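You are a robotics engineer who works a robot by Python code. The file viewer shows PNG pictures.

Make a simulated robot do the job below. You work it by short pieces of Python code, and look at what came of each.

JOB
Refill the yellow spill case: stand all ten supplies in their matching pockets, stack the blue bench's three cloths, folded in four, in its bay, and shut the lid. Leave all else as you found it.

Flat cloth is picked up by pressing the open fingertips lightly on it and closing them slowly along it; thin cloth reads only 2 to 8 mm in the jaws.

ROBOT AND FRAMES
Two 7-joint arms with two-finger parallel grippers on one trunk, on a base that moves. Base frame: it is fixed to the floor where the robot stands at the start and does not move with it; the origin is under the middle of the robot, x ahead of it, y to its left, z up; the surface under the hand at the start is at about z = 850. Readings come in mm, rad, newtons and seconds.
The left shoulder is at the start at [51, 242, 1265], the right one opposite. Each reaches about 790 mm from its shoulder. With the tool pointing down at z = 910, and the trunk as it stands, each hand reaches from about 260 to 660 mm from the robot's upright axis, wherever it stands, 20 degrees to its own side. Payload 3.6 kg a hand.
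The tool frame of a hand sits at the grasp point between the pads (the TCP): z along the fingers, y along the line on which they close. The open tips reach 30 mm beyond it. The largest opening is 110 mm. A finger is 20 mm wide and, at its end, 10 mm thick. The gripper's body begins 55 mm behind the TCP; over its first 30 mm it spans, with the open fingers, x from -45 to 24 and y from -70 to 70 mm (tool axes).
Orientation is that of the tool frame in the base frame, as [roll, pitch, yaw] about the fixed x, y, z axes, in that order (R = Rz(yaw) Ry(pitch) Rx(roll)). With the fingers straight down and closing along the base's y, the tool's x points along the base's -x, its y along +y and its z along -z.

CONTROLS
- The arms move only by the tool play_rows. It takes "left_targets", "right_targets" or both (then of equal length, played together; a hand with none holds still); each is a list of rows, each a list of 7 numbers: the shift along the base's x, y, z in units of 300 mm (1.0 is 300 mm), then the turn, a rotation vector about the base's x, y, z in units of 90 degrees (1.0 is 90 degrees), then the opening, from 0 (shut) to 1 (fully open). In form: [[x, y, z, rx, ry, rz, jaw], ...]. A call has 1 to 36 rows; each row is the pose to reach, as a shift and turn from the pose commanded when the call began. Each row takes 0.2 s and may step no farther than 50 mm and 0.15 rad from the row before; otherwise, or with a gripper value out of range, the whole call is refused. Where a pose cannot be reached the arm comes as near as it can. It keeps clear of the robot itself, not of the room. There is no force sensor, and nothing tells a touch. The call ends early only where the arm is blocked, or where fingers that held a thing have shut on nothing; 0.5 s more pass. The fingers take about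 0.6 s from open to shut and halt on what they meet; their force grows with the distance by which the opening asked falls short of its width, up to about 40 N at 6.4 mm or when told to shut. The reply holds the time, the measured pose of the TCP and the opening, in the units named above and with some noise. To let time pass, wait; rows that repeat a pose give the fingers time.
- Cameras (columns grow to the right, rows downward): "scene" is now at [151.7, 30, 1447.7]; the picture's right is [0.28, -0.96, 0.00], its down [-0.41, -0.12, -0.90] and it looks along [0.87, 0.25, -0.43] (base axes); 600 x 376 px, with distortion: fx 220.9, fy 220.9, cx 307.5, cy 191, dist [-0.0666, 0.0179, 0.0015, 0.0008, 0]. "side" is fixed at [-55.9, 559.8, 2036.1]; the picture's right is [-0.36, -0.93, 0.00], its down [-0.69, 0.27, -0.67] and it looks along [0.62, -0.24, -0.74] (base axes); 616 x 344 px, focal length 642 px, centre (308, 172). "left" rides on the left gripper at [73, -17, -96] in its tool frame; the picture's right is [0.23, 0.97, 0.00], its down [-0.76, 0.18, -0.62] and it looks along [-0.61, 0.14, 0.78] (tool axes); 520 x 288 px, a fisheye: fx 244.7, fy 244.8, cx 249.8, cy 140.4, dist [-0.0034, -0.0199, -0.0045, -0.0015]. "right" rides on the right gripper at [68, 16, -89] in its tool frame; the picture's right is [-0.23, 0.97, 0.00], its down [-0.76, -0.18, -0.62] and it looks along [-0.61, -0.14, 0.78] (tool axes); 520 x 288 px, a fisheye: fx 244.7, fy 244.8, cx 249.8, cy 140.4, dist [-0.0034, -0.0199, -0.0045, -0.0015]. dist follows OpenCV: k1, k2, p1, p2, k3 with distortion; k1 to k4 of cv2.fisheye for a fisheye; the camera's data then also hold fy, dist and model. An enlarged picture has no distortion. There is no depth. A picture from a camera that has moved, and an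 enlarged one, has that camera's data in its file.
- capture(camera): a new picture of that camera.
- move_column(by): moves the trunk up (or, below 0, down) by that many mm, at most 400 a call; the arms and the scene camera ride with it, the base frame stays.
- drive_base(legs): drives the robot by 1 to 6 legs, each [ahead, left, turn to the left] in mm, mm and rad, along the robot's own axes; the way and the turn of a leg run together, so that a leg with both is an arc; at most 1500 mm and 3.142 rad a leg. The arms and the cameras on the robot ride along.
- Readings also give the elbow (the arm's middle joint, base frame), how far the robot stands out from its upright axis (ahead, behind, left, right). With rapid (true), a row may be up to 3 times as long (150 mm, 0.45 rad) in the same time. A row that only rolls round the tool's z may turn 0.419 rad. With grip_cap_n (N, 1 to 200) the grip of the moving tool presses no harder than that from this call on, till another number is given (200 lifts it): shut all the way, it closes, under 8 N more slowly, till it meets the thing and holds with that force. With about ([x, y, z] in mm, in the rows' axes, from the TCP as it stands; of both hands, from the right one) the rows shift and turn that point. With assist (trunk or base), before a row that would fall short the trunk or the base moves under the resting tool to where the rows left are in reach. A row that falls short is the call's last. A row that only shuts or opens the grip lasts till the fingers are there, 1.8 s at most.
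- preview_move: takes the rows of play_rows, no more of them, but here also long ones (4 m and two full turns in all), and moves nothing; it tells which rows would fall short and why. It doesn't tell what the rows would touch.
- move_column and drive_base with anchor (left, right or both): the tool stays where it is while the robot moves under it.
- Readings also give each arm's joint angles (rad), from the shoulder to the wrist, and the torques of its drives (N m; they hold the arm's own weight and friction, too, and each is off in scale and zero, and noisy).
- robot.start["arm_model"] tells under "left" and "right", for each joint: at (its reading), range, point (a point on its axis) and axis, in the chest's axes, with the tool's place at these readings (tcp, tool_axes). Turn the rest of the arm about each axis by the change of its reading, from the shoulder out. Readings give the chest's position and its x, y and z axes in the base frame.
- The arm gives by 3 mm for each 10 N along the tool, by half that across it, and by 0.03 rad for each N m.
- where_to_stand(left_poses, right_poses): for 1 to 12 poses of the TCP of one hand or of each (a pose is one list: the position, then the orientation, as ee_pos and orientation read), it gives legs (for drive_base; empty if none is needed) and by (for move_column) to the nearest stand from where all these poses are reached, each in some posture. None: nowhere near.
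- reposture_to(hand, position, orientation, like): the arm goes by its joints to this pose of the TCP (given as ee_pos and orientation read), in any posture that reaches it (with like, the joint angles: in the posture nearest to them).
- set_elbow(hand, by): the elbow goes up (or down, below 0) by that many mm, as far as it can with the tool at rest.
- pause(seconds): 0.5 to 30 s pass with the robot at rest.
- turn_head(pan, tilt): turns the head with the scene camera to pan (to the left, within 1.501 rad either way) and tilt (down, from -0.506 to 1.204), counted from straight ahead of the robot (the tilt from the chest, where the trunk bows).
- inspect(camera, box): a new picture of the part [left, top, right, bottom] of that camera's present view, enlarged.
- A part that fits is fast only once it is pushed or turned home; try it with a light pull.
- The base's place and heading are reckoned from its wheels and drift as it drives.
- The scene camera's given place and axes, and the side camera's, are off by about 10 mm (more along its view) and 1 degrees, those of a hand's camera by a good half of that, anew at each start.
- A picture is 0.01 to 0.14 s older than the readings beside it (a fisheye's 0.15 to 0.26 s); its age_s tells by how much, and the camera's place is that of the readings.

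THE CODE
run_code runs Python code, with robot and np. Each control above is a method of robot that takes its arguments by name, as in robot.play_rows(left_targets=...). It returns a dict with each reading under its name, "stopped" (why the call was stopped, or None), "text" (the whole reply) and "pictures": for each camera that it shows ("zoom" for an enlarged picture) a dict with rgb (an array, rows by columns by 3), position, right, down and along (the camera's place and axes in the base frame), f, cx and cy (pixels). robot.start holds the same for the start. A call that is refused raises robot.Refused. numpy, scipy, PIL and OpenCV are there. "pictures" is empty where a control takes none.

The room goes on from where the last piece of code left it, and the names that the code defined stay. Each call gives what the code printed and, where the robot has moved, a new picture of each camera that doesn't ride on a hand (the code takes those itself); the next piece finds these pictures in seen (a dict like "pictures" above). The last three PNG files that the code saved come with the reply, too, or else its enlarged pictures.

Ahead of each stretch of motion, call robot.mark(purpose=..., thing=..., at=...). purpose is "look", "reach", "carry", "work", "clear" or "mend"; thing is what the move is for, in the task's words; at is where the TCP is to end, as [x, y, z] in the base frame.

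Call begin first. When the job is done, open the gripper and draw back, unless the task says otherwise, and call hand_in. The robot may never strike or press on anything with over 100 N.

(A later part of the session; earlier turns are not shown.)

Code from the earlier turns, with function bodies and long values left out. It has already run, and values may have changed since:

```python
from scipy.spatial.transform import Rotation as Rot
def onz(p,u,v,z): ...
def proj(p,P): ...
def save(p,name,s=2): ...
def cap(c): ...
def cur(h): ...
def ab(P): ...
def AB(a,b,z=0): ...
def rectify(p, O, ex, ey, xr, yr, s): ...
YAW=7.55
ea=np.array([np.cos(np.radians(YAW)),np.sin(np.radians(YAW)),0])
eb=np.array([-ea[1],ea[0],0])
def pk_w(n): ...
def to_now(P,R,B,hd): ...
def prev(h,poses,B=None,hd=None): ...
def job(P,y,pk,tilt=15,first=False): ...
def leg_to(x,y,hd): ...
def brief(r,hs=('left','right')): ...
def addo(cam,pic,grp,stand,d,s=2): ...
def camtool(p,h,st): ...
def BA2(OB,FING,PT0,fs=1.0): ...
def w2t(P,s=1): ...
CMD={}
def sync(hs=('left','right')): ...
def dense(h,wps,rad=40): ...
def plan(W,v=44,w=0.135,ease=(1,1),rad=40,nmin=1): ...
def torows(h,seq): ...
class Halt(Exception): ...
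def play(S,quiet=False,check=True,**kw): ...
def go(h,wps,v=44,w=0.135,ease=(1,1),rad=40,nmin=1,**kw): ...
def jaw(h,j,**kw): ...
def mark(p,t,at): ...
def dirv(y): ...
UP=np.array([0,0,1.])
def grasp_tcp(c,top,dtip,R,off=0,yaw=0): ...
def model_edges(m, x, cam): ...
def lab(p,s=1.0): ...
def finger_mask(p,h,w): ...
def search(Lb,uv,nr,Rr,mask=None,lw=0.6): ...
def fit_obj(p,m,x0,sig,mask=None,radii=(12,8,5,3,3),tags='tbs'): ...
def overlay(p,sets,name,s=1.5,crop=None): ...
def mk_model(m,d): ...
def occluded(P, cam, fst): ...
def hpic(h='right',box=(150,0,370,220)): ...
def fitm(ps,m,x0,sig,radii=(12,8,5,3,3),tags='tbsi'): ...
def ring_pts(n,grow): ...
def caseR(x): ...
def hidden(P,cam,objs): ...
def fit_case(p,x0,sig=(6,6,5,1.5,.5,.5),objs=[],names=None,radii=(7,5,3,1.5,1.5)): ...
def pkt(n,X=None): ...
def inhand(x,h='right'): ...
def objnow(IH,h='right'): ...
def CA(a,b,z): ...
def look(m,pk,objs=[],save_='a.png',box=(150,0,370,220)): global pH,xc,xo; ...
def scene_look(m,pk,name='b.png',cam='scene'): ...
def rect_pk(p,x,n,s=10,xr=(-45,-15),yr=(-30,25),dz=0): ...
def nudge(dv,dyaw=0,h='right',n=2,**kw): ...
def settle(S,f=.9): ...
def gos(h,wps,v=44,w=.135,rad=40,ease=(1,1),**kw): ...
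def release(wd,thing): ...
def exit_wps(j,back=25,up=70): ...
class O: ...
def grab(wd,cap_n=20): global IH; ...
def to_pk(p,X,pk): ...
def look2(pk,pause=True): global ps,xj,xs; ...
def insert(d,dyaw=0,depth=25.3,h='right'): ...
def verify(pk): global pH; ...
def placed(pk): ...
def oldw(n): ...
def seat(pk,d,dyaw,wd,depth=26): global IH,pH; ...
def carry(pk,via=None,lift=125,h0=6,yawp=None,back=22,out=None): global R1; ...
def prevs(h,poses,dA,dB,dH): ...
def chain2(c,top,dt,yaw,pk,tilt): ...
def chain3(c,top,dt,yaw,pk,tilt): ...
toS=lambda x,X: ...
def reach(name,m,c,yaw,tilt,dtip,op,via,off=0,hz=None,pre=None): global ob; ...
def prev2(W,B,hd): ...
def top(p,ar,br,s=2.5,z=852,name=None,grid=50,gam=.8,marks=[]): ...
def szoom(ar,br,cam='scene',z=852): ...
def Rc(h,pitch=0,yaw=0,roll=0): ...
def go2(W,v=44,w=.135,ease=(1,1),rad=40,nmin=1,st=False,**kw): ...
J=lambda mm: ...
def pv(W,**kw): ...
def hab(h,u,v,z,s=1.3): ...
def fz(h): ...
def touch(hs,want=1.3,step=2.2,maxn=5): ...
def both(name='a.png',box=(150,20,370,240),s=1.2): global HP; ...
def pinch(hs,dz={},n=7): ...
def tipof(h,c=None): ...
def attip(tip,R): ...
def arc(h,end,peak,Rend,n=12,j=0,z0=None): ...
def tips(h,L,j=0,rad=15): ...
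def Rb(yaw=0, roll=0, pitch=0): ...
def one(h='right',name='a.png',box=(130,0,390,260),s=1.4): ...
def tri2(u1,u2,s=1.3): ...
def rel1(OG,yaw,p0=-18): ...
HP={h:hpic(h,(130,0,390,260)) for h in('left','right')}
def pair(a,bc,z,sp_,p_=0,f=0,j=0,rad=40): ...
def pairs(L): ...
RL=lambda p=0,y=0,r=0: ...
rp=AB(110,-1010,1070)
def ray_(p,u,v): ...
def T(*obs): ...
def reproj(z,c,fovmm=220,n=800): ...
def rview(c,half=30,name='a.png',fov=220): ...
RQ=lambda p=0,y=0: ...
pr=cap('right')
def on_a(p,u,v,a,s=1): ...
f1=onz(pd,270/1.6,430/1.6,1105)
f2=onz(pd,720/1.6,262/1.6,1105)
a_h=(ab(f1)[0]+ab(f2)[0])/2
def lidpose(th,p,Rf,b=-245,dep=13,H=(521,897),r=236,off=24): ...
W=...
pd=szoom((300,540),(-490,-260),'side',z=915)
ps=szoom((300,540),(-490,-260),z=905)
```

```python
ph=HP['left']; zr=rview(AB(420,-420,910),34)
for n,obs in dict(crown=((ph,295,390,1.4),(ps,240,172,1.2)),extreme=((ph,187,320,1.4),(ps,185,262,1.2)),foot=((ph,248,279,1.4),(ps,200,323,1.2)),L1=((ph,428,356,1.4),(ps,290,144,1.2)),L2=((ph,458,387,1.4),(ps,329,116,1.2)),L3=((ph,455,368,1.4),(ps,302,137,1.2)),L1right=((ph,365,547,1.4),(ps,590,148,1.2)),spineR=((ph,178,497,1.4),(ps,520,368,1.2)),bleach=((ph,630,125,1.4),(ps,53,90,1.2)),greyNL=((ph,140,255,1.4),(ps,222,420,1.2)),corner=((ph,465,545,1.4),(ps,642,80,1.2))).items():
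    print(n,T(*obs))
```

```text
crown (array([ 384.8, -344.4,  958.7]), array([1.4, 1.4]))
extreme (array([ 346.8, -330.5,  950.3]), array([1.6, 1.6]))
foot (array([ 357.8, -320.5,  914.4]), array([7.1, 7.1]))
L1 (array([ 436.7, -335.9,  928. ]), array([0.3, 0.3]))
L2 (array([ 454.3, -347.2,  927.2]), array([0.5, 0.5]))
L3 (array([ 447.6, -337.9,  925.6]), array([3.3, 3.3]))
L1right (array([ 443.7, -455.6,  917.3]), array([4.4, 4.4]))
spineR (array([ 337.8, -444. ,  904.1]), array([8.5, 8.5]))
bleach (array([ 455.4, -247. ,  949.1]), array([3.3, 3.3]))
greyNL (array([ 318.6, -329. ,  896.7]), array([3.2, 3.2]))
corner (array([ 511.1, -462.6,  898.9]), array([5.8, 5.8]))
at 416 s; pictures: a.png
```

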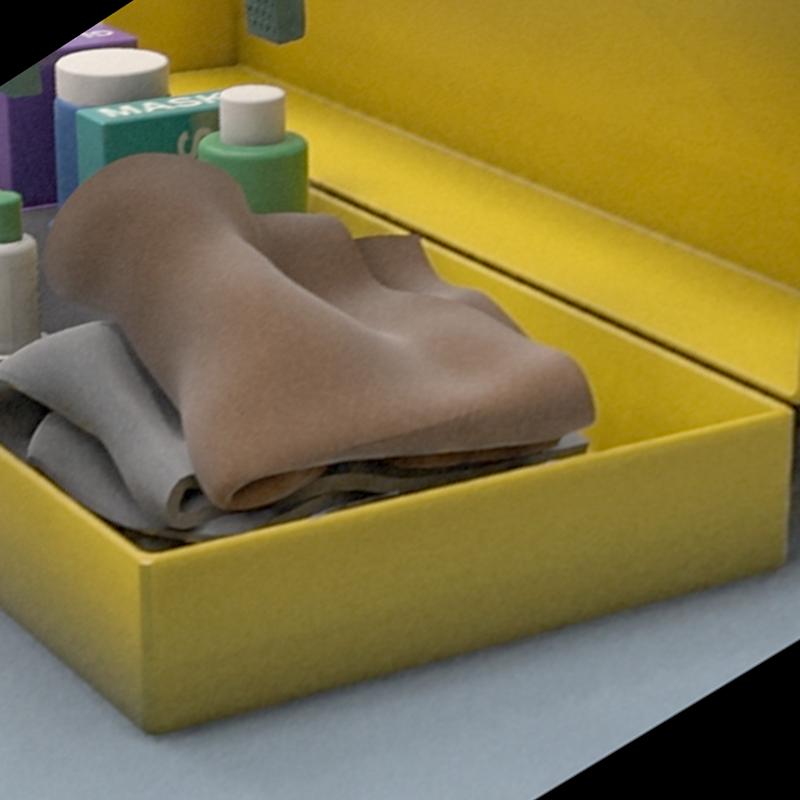

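```python
mark('mend','brown cloth',attip(AB(412,-348,906),RL(7)))
go2({'left':[(attip(AB(374,-346,978),RL(8)),RL(8),J(6),10),(attip(AB(374,-348,945),RL(9)),RL(9),J(4),8),(attip(AB(377,-348,920),RL(9)),RL(9),J(4),8),(attip(AB(380,-348,903),RL(9)),RL(9),J(4))]},v=20,st=True)
print('defl',cur('left')[0][2]-CMD['left'][0][2])
robot.pause(seconds=0.5)
one('left','c.png',box=(130,0,390,220))
zr=rview(AB(420,-420,910),34)
```

```text
t=417.5 stopped=None
 left [710.5, 402.8, 936.4] [2.985, 0.003, 1.704] w=3.4 q=[1.03, 0.59, -0.82, 1.09, 1.47, -1.78, -0.72] elb=[393.0, 422.0, 1124.0]
defl 3.7693497821458095
at 418 s; pictures: scene, side, c.png, a.png
```

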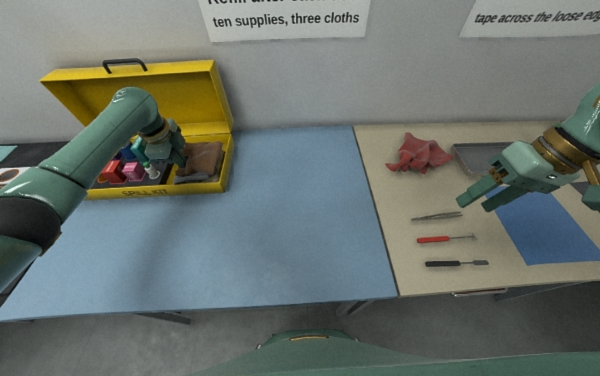

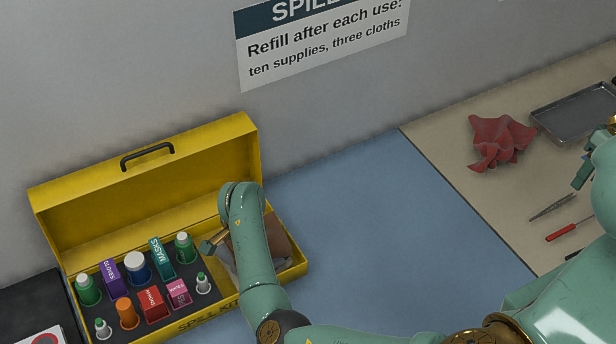

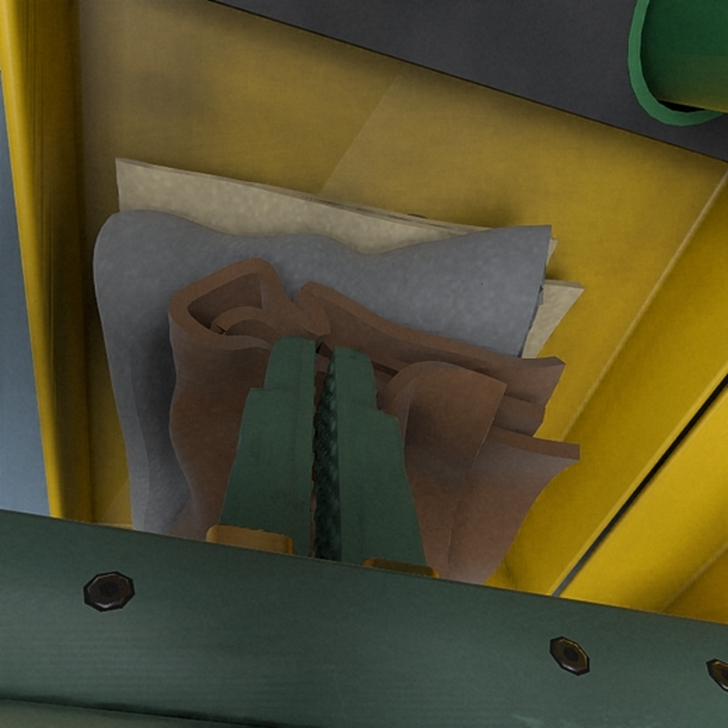

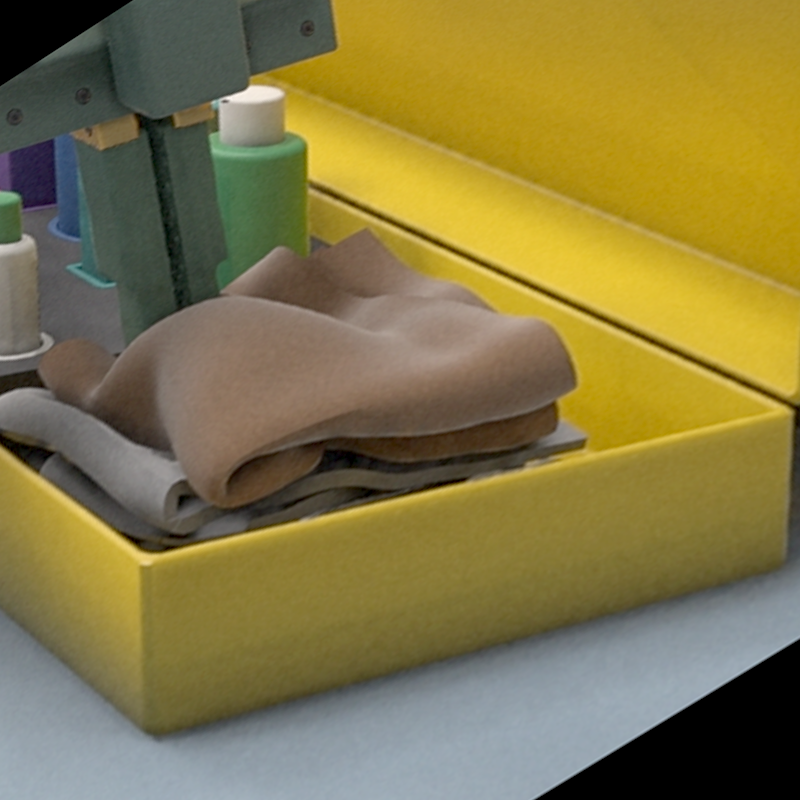

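```python
a0,b0=ab(tipof('left')); zt=903.6; L=[]
for w,p_ in [(4,8),(13,6),(23,4),(34,3),(46,2.5),(56,2.5),(64,3)]:
    R=RL(p_); pr=np.radians(p_); ax=Rot.from_euler('z',YAW,degrees=True).apply([np.cos(pr),0,np.sin(pr)])
    tip=AB(a0,b0,zt)-dirv(YAW)*7+ax*(w/2+5); L.append((attip(tip,R),R,J(w)))
try: play({'left':L})
except Halt as e: print(e)
print('defl',cur('left')[0][2]-CMD['left'][0][2], ab(tipof('left')))
robot.pause(seconds=0.5)
one('left','c.png',box=(130,0,390,220))
zr=rview(AB(420,-420,910),34)
```

```text
t=419.7 stopped=None
 left [743.4, 407.3, 936.8] [3.084, 0.002, 1.7] w=63.5 q=[1.23, 0.38, -0.84, 0.57, 1.44, -1.76, -0.96] elb=[448.0, 368.0, 1160.0]
defl 1.3046835763738045 [ 409.9 -348. ]
at 421 s; pictures: scene, side, c.png, a.png
```

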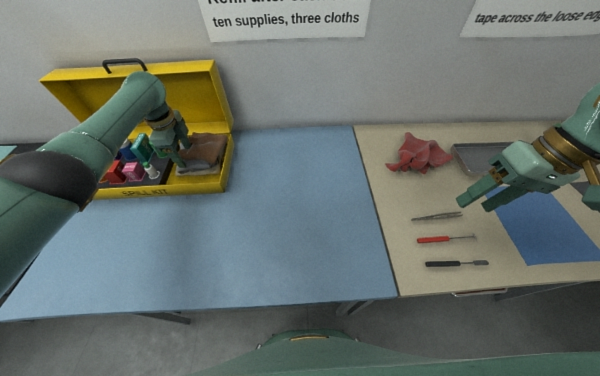

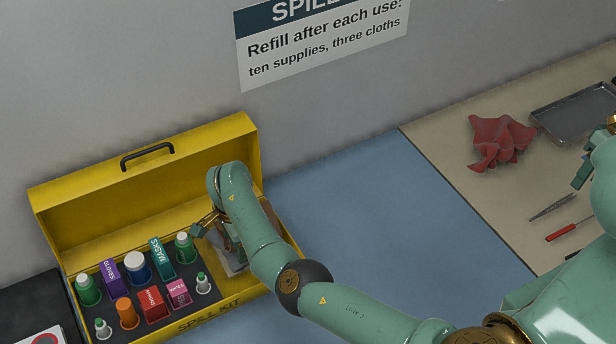

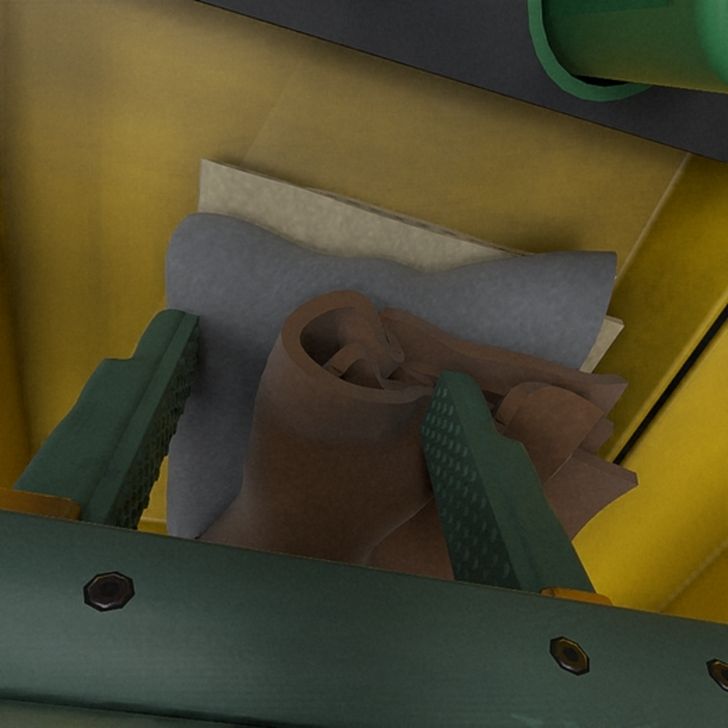

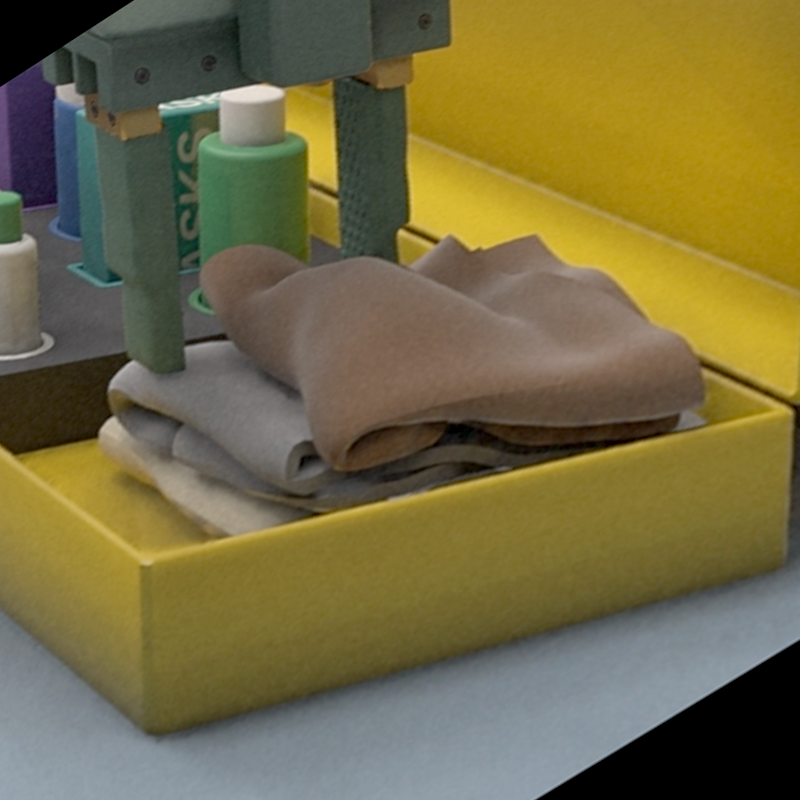

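```python
t0=tipof('left'); a0,b0=ab(t0); z0=t0[2]
go2({'left':[(attip(AB(a0-25,b0+15,z0),RL(3)),RL(3),J(64))]},v=12,st=True,quiet=True)
go2({'left':[(attip(AB(a0-25,b0+16,z0+20),RL(4)),RL(4),J(64),8),(attip(AB(a0-20,b0+24,z0+62),RL(5)),RL(5),J(64))]},v=20,st=True)
robot.pause(seconds=0.6)
one('left','c.png',box=(130,0,390,220))
zr=rview(AB(420,-420,910),34)
ps=szoom((300,540),(-490,-260),z=905); save(ps,'b.png',1.2)
```

```text
t=427.5 stopped=None
 left [719.7, 427.9, 997.3] [3.051, 0.003, 1.698] w=63.8 q=[1.18, 0.57, -0.78, 0.97, 1.6, -2.01, -0.72] elb=[414.0, 420.0, 1159.0]
at 428 s; pictures: scene, side, c.png, a.png, b.png
```

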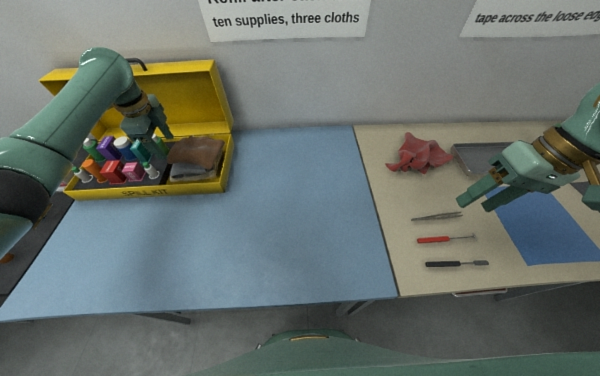

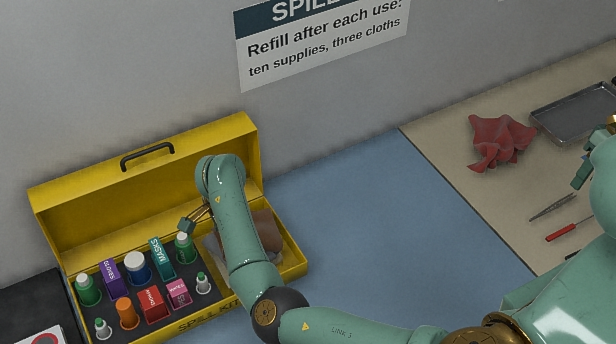

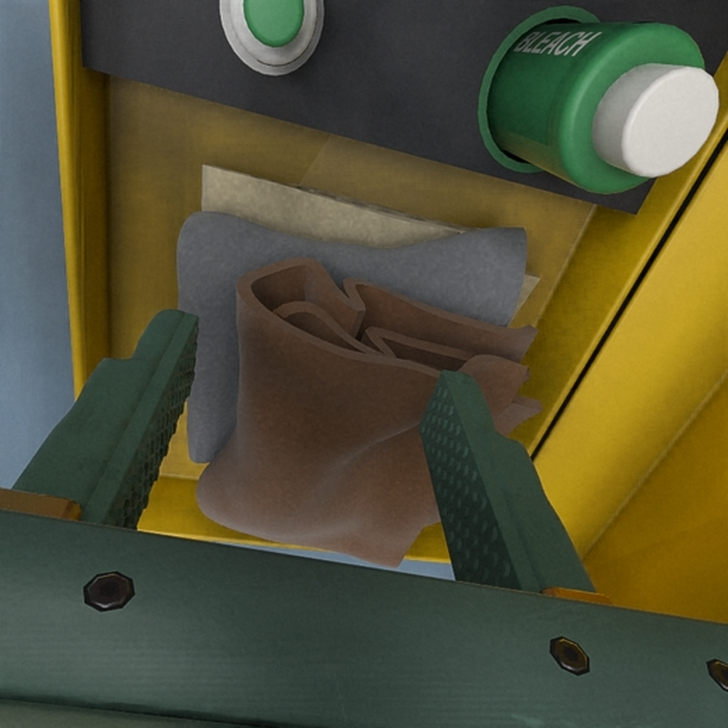

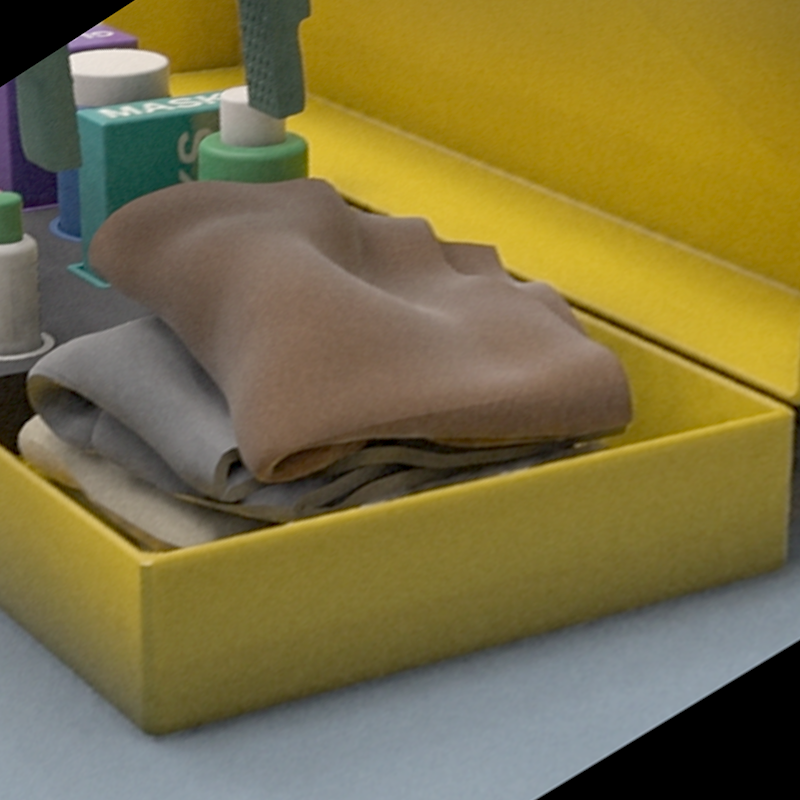

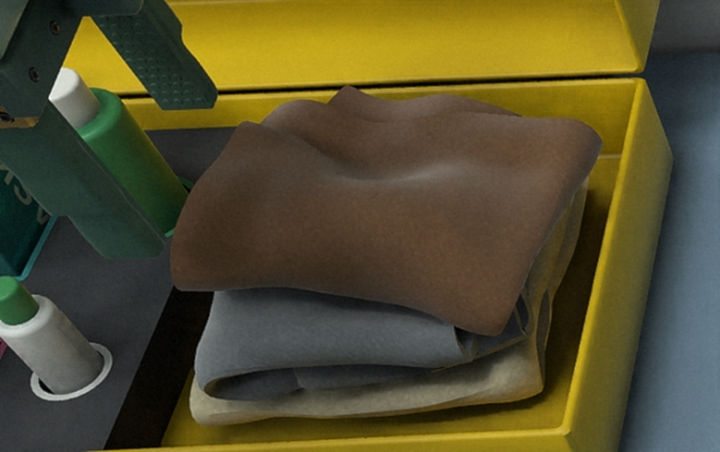

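```python
ph=HP['left']
for n,obs in dict(crown=((ph,385,362,1.4),(ps,243,122,1.2)),extreme=((ph,238,287,1.4),(ps,171,262,1.2)),L1=((ph,527,368,1.4),(ps,315,100,1.2)),L2=((ph,541,405,1.4),(ps,348,87,1.2)),L1right=((ph,402,566,1.4),(ps,585,122,1.2)),spineR=((ph,200,505,1.4),(ps,492,334,1.2)),greyNL=((ph,183,222,1.4),(ps,196,372,1.2)),beigeNL=((ph,203,166,1.4),(ps,195,420,1.2))).items():
    print(n,T(*obs))
for n,obs in dict(crown=((zr,318,180,1),(ps,243,122,1.2)),farR=((zr,630,400,1),(ps,600,142,1.2)),spineR=((zr,262,478,1),(ps,492,334,1.2)),corner=((zr,790,407,1),(ps,641,80,1.2))).items(): print(n,T(*obs))
top(ps,(300,540),(-490,-260),s=3,z=915,name='b.png')
pd=szoom((330,520),(-480,-290),'side',z=915); save(pd,'a.png',1.5)
```

```text
crown (array([ 418.8, -328.5,  948. ]), array([6.7, 6.7]))
extreme (array([ 365.2, -313.6,  934.9]), array([1., 1.]))
L1 (array([ 478.3, -330.7,  917. ]), array([1.1, 1.1]))
L2 (array([ 488.3, -343.3,  918.3]), array([3.8, 3.8]))
L1right (array([ 463.9, -449.3,  915.2]), array([5.1, 5.1]))
spineR (array([ 356.2, -428.8,  903.8]), array([7.9, 7.9]))
greyNL (array([ 344. , -309.6,  895.2]), array([1.8, 1.8]))
beigeNL (array([ 345.6, -295.5,  865.7]), array([4., 4.]))
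crown (array([ 445.8, -321.5,  941.8]), array([7.2, 7.2]))
farR (array([ 467.2, -452.4,  904.8]), array([8.3, 8.3]))
spineR (array([ 369.9, -418.5,  890.7]), array([8.3, 8.3]))
corner (array([ 517.6, -460.9,  896.1]), array([7.9, 7.9]))
at 428 s; pictures: b.png, a.png
```

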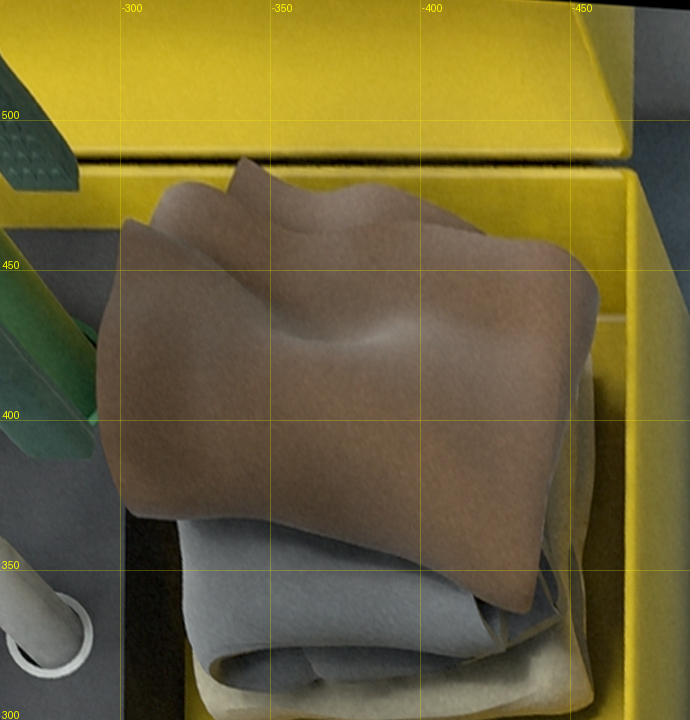

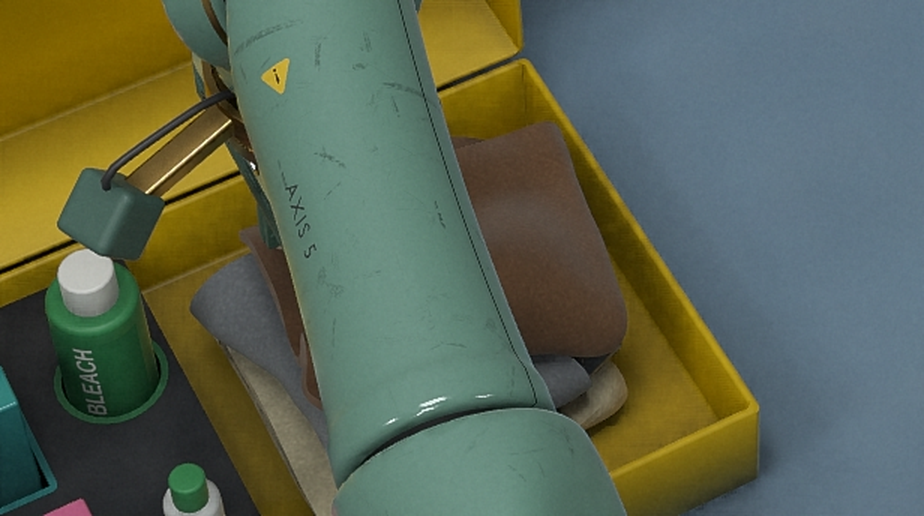

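```python
PG=48; uax=lambda p: ea*np.sin(np.radians(p))-UP*np.cos(np.radians(p))
bar=AB(544.5,-236,1135.6)
W={'left':[(attip(AB(405,-295,1060),RL(22)),RL(22),J(45),40),(attip(bar-uax(PG)*85,RL(PG-4)),RL(PG-4),J(26),25),(attip(bar-uax(PG)*32,RL(PG)),RL(PG),J(26))]}
print(pv(W))
mark('reach','lid',attip(bar+uax(PG)*12,RL(PG)))
go2(W,st=True)
robot.pause(seconds=0.6)
one('left','c.png',box=(130,0,390,220))
ps=szoom((470,640),(-330,-140),'scene',z=1130); save(ps,'b.png',1.3)
pd=szoom((470,620),(-320,-150),'side',z=1130); save(pd,'a.png',1.5)
```

```text
(8, 'every row is in reach')
t=430.3 stopped=None
 left [818.9, 530.4, 1177.3] [2.302, 0.0, 1.698] w=26.6 q=[1.35, 0.65, -0.57, 0.88, 1.23, -1.34, -1.25] elb=[413.0, 444.0, 1211.0]
at 431 s; pictures: scene, side, c.png, b.png, a.png
```

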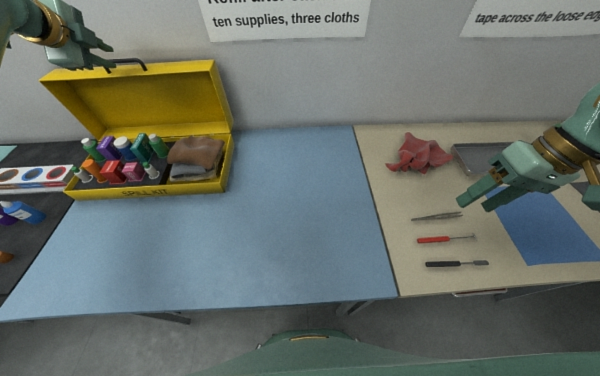

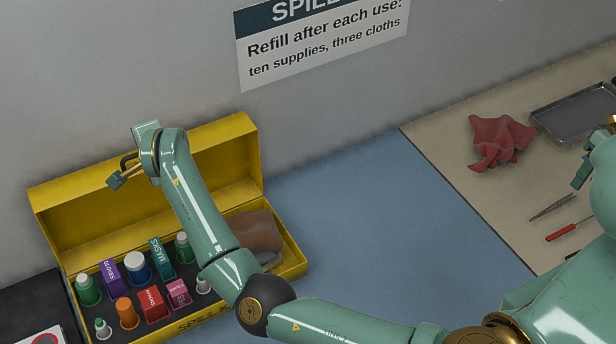

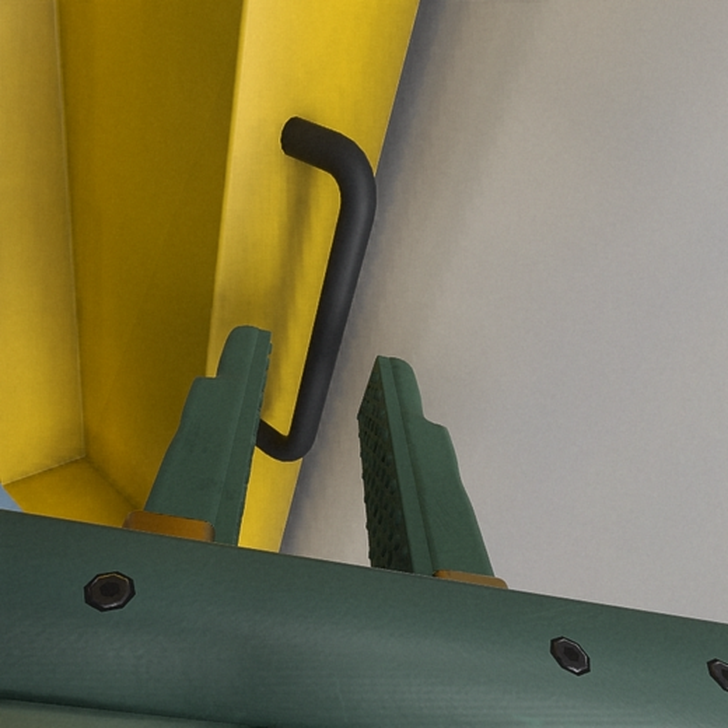

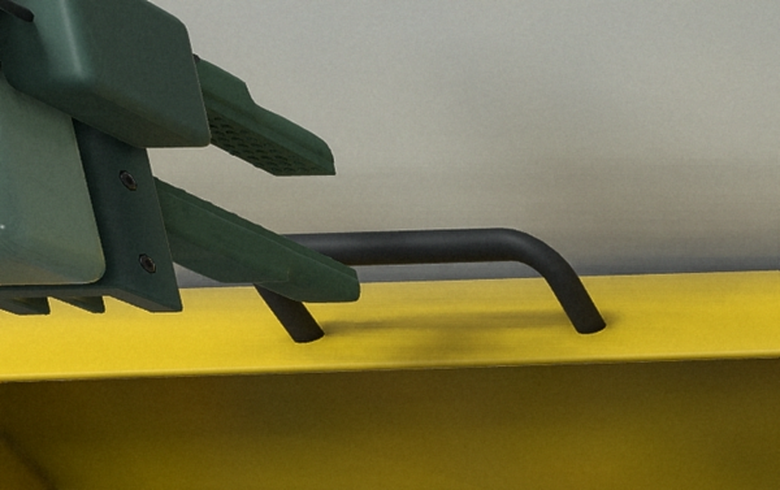

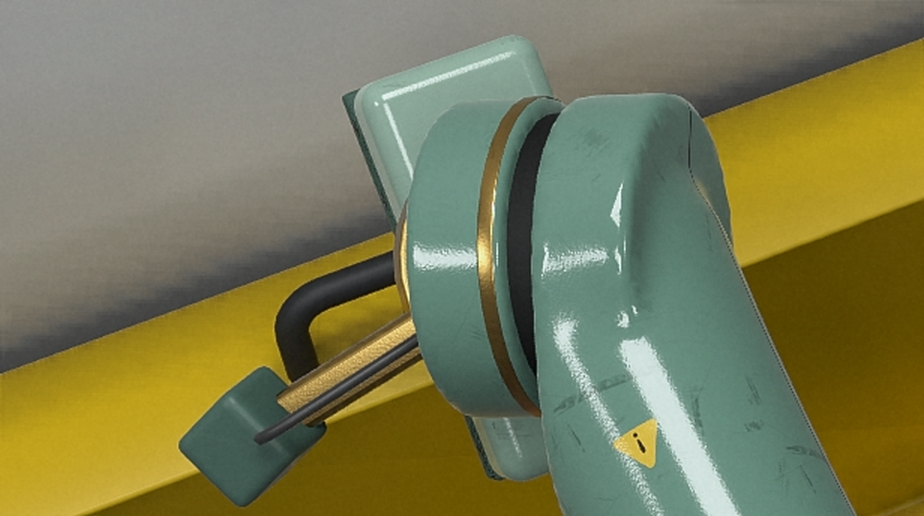

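```python
ph=HP['left']
def line2(p,u,v,s):
    o,d=ray_(p,u/s,v/s); o2=np.r_[ab(o)[0],o[2]]; d2=np.r_[np.dot(d,ea),d[2]]; return o2,d2/np.linalg.norm(d2)
def X2(*obs):
    A=np.zeros((2,2)); b=np.zeros(2); Ls=[line2(*o) for o in obs]
    for o,d in Ls: M=np.eye(2)-np.outer(d,d); A+=M; b+=M@o
    X=np.linalg.solve(A,b); return np.round(X,1),[round(float(np.cross(np.r_[X-o,0],np.r_[d,0])[2]),1) for o,d in Ls]
print('bar',X2((ph,335,310,1.4),(ps,420,246,1.3)),X2((ph,355,220,1.4),(ps,420,246,1.3),(pd,360,277,1.5)),X2((ps,420,246,1.3),(pd,360,277,1.5)))
print('footL',T((ph,292,137,1.4),(ps,309,334,1.3)))
print('rim',X2((ph,225,200,1.4),(ps,450,368,1.3)),X2((ps,450,368,1.3),(pd,850,225,1.5)))
print('back',X2((ph,405,60,1.4),(ps,690,274,1.3)),X2((ps,690,274,1.3),(pd,800,82,1.5)))
# finger tips as the scene camera sees them, against where they are told to be
P,R=cur('left')[:2]; R=R if isinstance(R,Rot) else Rot.from_euler('xyz',R)
for y in (13.3,-13.3):
    for x in (-10,10): print(y,x,np.round(proj(ps,[P+R.apply([x,y,30])])[0]*1.3),np.round(proj(ph,[P+R.apply([x,y,30])])[0]*1.4))
```

```text
bar (array([ 575. , 1118.1]), [-0.0, 0.0]) (array([ 549. , 1130.2]), [4.2, -1.7, -2.6]) (array([ 546. , 1129.6]), [0.0, -0.0])
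footL (array([ 541.6, -185.5, 1107.7]), array([4.1, 4.1]))
rim (array([ 539. , 1091.5]), [0.0, -0.0]) (array([ 526.3, 1097.4]), [0.0, 0.0])
back (array([ 626.5, 1084.3]), [0.0, -0.0]) (array([ 592.2, 1098.5]), [-0.0, 0.0])
13.3 -10 [334. 144.] [355. 419.]
13.3 10 [271. 146.] [376. 357.]
-13.3 -10 [354. 235.] [263. 401.]
-13.3 10 [292. 237.] [275. 335.]
at 431 s; pictures: none, as the robot has not moved
```

```python
print('bar',X2((ph,335,310,1.4),(ps,420,246-32,1.3)),X2((ph,335,310,1.4),(pd,360,277,1.5)),X2((ph,335,310,1.4),(ps,420,246-32,1.3),(pd,360,277,1.5)))
print('rim',X2((ph,225,200,1.4),(ps,450,368-32,1.3)),X2((ph,225,200,1.4),(pd,850,225,1.5)))
print('back',X2((ph,405,60,1.4),(ps,690,274-32,1.3)),X2((ph,405,60,1.4),(pd,800,82,1.5)))
# fit of the whole handle in the hand picture
from scipy.optimize import least_squares
pts=np.array([(296,138),(325,148),(355,190),(353,235),(335,310),(315,385),(300,440),(275,445)])/1.4
def model(x):
    a,b,z=x; r=11; th=np.linspace(0,np.pi/2,12)
    L=[(b+50,z-30+k*19/10) for k in range(11)]+[(b+50-r+r*np.cos(t),z-r+r*np.sin(t)) for t in th]+[(b+39-k*78/60,z) for k in range(61)]+[(b-39-r*np.sin(t),z-r+r*np.cos(t)) for t in th]+[(b-50,z-11-k*19/10) for k in range(11)]
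    return proj(ph,[AB(a,bb,zz) for bb,zz in L])
def res(x):
    M=model(x); from scipy.interpolate import interp1d
    M=interp1d(np.arange(len(M)),M,axis=0)(np.linspace(0,len(M)-1,3000)); return [np.min(np.linalg.norm(M-q,axis=1)) for q in pts]+list(M[0]-np.array([292,137])/1.4)
r=least_squares(res,[546,-236,1136],diff_step=1e-4); print(np.round(r.x,1),np.round(r.fun,1))
```

```text
bar (array([ 543.1, 1140.7]), [-0.0, 0.0]) (array([ 514. , 1161.2]), [0.0, -0.0]) (array([ 531.3, 1146.1]), [2.3, -0.9, -1.4])
rim (array([ 522.9, 1109.7]), [0.0, -0.0]) (array([626.7, 992.2]), [-0.0, 0.0])
back (array([ 586.9, 1111.7]), [0.0, -0.0]) (array([ 557.8, 1132. ]), [0.0, -0.0])
[ 545.6 -237.2 1138.3] [ 0.3  1.7  3.3  0.2  1.   0.4  0.1  0.5 -1.5 -0.8]
at 431 s; pictures: none, as the robot has not moved
```

```python
LH=dict(H=(522,899),r=240,off=23,b=-237,dep=13)
P,R=lidpose(0,PG,RL,**LH)
mark('reach','lid',P)
go2({'left':[(P,R,J(26))]},v=20,st=True,quiet=True)
r=play({'left':[(P,R,J(14)),(P,R,0),(P,R,0)]},grip_cap_n=12)
print(np.round(cur('left')[0]-P,1))
robot.pause(seconds=0.5)
one('left','c.png',box=(130,0,390,220))
ps=szoom((470,640),(-330,-140),'scene',z=1130); save(ps,'b.png',1.3)
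```

```text
t=433.9 stopped=None
 left [852.3, 534.0, 1149.9] [2.306, -0.004, 1.698] w=9.9 q=[1.48, 0.49, -0.59, 0.45, 1.17, -1.12, -1.52] elb=[447.0, 404.0, 1241.0]
[-1.6  2.  -0.5]
at 434 s; pictures: scene, side, c.png, b.png
```

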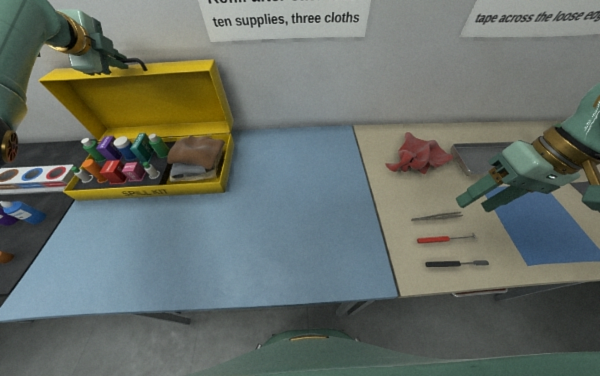

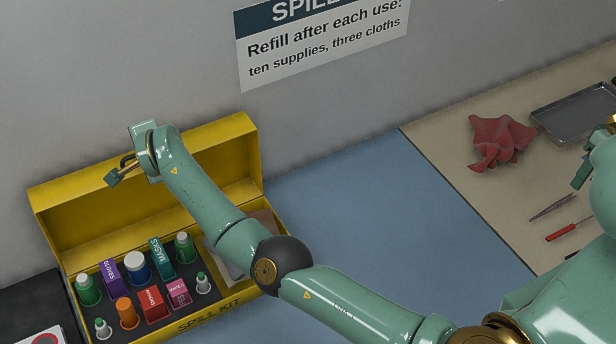

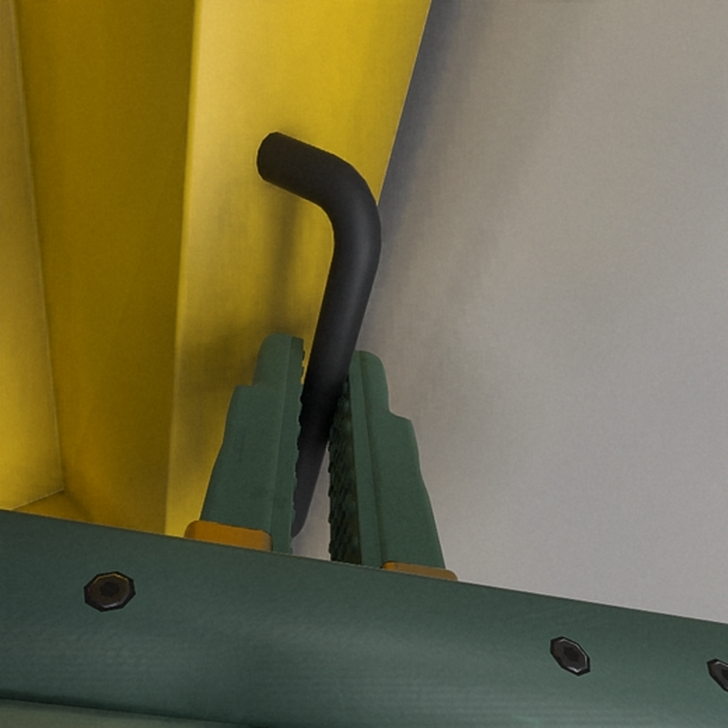

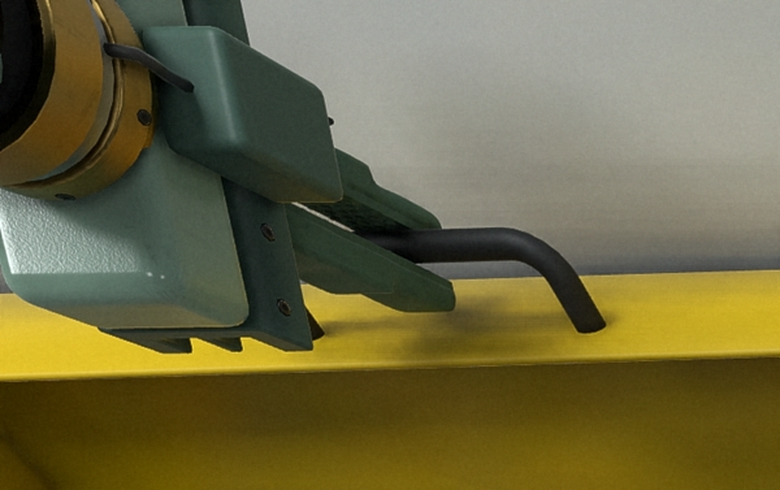

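```python
ph=HP['left']
def fitdepth(ph,pts,foot,th=0):
    P,R=cur('left')[:2]; R=R if isinstance(R,Rot) else Rot.from_euler('xyz',R)
    t=np.radians(th); nrm=-ea*np.sin(t)+UP*np.cos(t); r=11; ts=np.linspace(0,np.pi/2,40)
    L=[(50,-30+k*19/30) for k in range(31)]+[(50-r+r*np.cos(q),-r+r*np.sin(q)) for q in ts]+[(39-k*78/300,0) for k in range(301)]
    def res(x):
        c=P+R.apply([x[1],x[2],30-x[0]]); M=proj(ph,[c+eb*bb+nrm*zz for bb,zz in L])
        return [np.min(np.linalg.norm(M-q,axis=1)) for q in np.array(pts)/1.4]+list(M[0]-np.array(foot)/1.4)+[x[2]*2]
    r_=least_squares(res,[13.,1.,0.1],diff_step=1e-2); return np.round(r_.x,1),np.round(r_.fun,1)
print(fitdepth(ph,[(300,168),(340,195),(356,240),(342,305),(328,360)],(272,157)))
pit=lambda th: PG+(62-PG)*th/90
ths=[1.5,5,10,16,22,28,34,40,46,52,58,63,67,70,72,72]
S={'left':[(*lidpose(t,pit(t),RL,**LH),0) for t in ths]}
mark('work','lid',lidpose(90,62,RL,**LH)[0])
play(S)
print(np.round(cur('left')[0]-CMD['left'][0],1))
robot.pause(seconds=0.5)
one('left','c.png',box=(130,0,390,220))
zr=rview(AB(400,-440,920),40,fov=280)
ps=szoom((280,540),(-490,-240),z=910); save(ps,'b.png',1.2)
```

```text
(array([ 5.1, -3.7,  0.8]), array([ 1.6,  2. ,  0.8,  0.6,  0.8, -1.3,  0.1,  1.6]))
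t=437.7 stopped=None
 left [607.1, 501.1, 1003.7] [2.106, 0.003, 1.707] w=9.9 q=[0.01, 1.25, -0.23, 1.92, 0.57, -0.62, -0.5] elb=[167.0, 534.0, 1160.0]
[-2.8  1.4 -0. ]
at 438 s; pictures: scene, side, c.png, a.png, b.png
```

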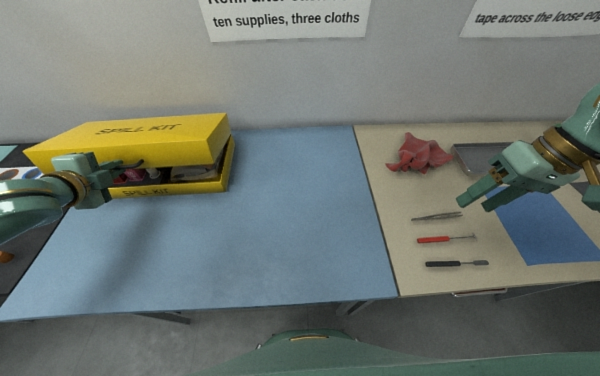

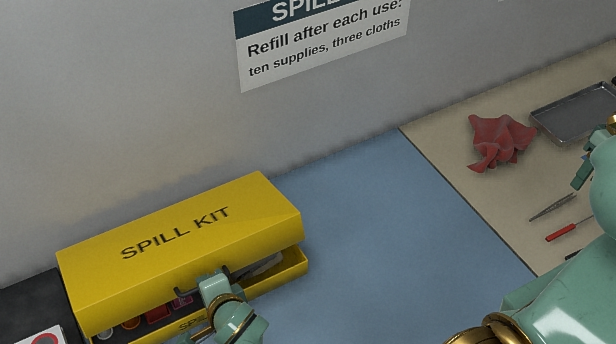

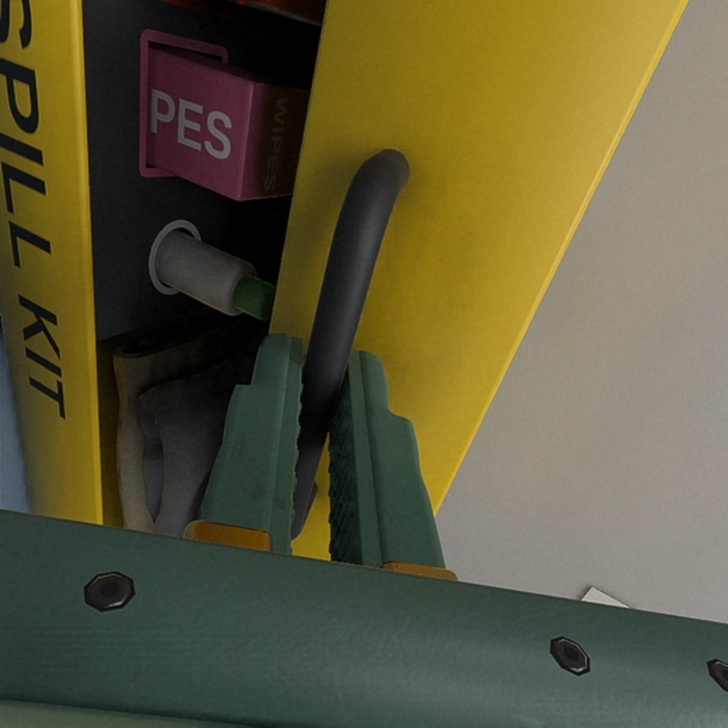

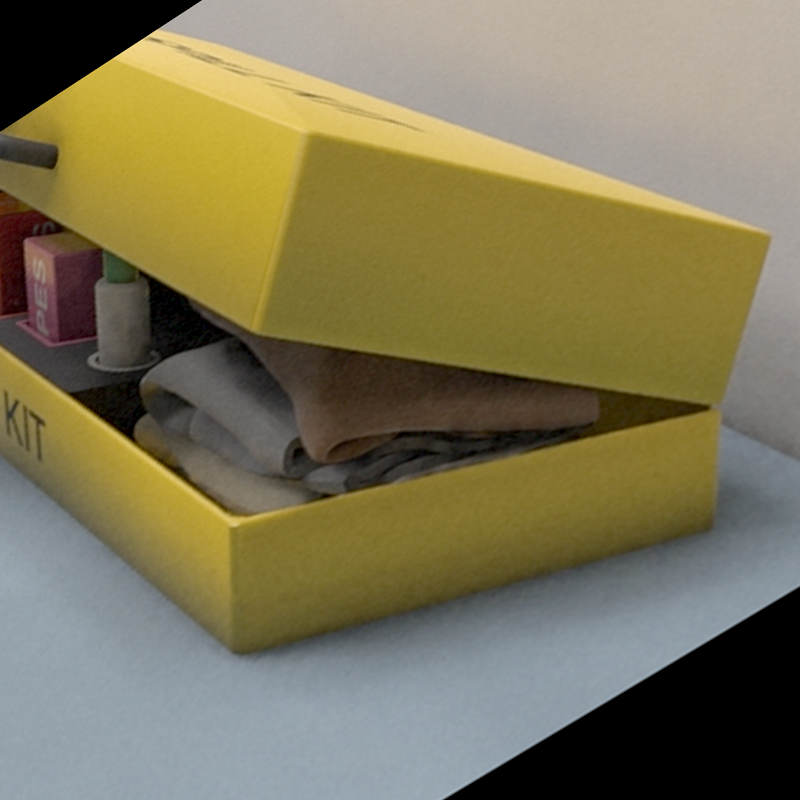

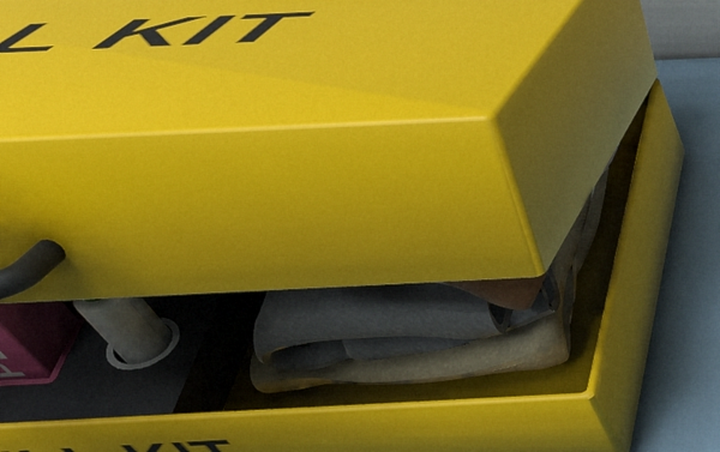

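```python
LH2=dict(LH,r=242.5)
ths=[74,78,82,85,87.5,89,90,90.4,90.4]
S={'left':[(*lidpose(t,pit(t),RL,**LH2),0) for t in ths]}
play(S)
print(np.round(cur('left')[0]-CMD['left'][0],1))
robot.pause(seconds=0.5)
one('left','c.png',box=(130,0,390,220))
zr=rview(AB(400,-440,910),40,fov=280)
```

```text
t=440.1 stopped=None
 left [587.3, 498.5, 932.7] [2.053, 0.005, 1.707] w=9.9 q=[-0.13, 1.04, -0.18, 1.81, 0.26, -0.45, -0.53] elb=[144.0, 503.0, 1102.0]
[-0.9  1.7  4.4]
at 441 s; pictures: scene, side, c.png, a.png
```

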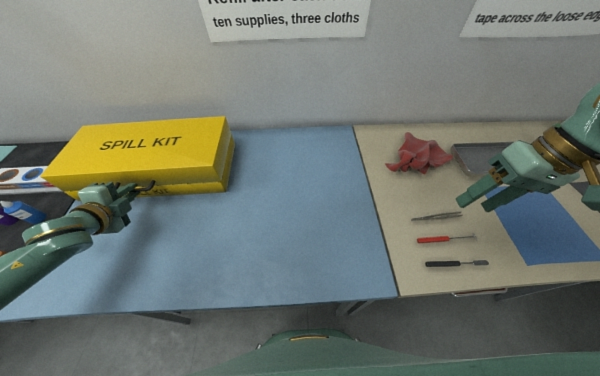

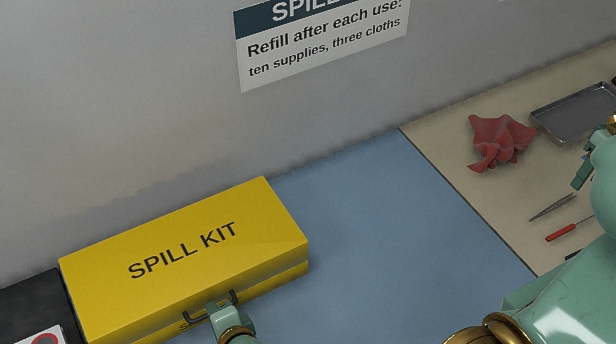

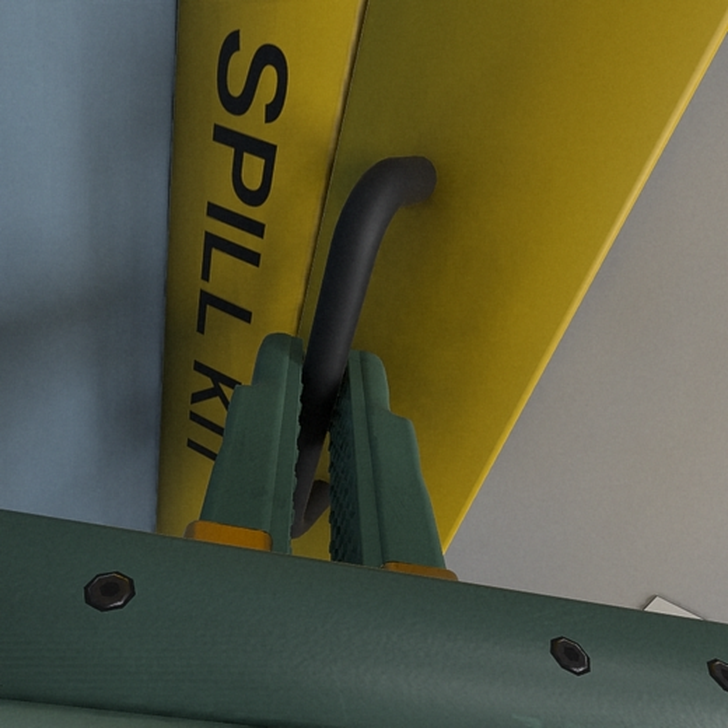

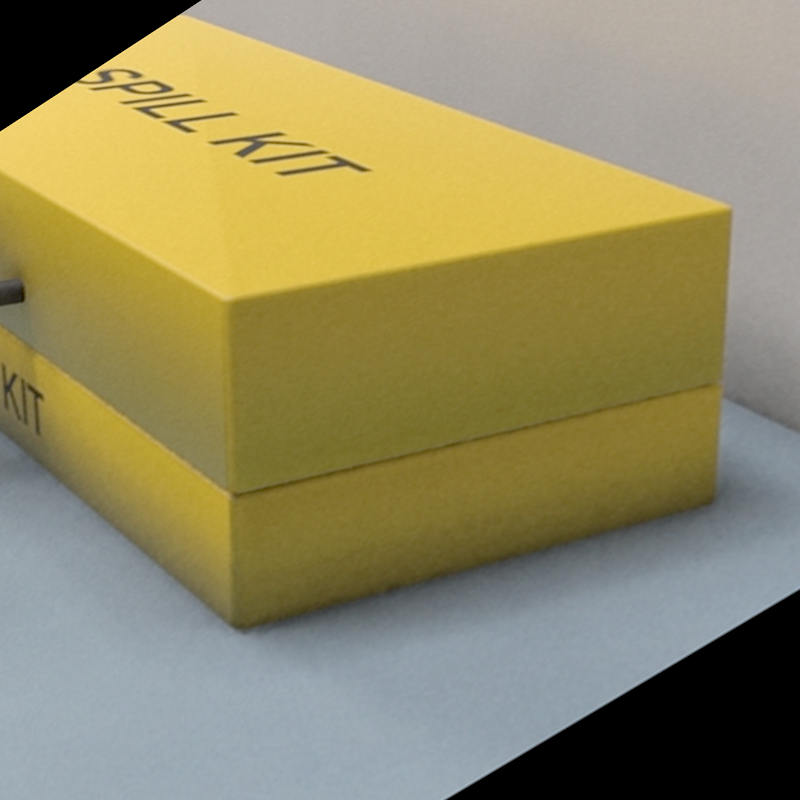

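```python
P,R,_=CMD['left']; P1=P+UP*3.5
mark('clear','lid',AB(150,-270,1060))
play({'left':[(P1,R,J(26)),(P1-uax(62)*6,R,J(32))]},quiet=True,grip_cap_n=200)
W={'left':[(P1-uax(62)*50,RL(58),J(40),20),(AB(150,-270,1060),RL(35),1.0)],'right':[(rp,Rb(0,20),J(75)),(rp,Rb(0,20),1.0)]}
print(pv(W))
go2(W,v=38,st=True)
robot.pause(seconds=1.0)
zr=rview(AB(400,-440,910),40,fov=280)
pd=szoom((280,560),(-490,20),'side',z=920); save(pd,'b.png',1.4)
ps=szoom((280,560),(-490,20),z=920); save(ps,'c.png',1.4)
```

```text
(6, 'every row is in reach')
t=443.6 stopped=None
 left [477.9, 450.7, 1060.2] [2.527, 0.0, 1.704] w=109.8 q=[-0.83, 1.25, 0.83, 2.39, 1.38, -1.33, -0.55] elb=[97.0, 534.0, 1204.0]
 right [536.4, -290.2, 1069.6] [2.796, 0.0, -3.005] w=109.8 q=[1.18, 1.5, -1.13, 2.2, 2.27, -1.6, 1.12] elb=[325.0, -542.0, 1255.0]
at 445 s; pictures: scene, side, a.png, b.png, c.png
```

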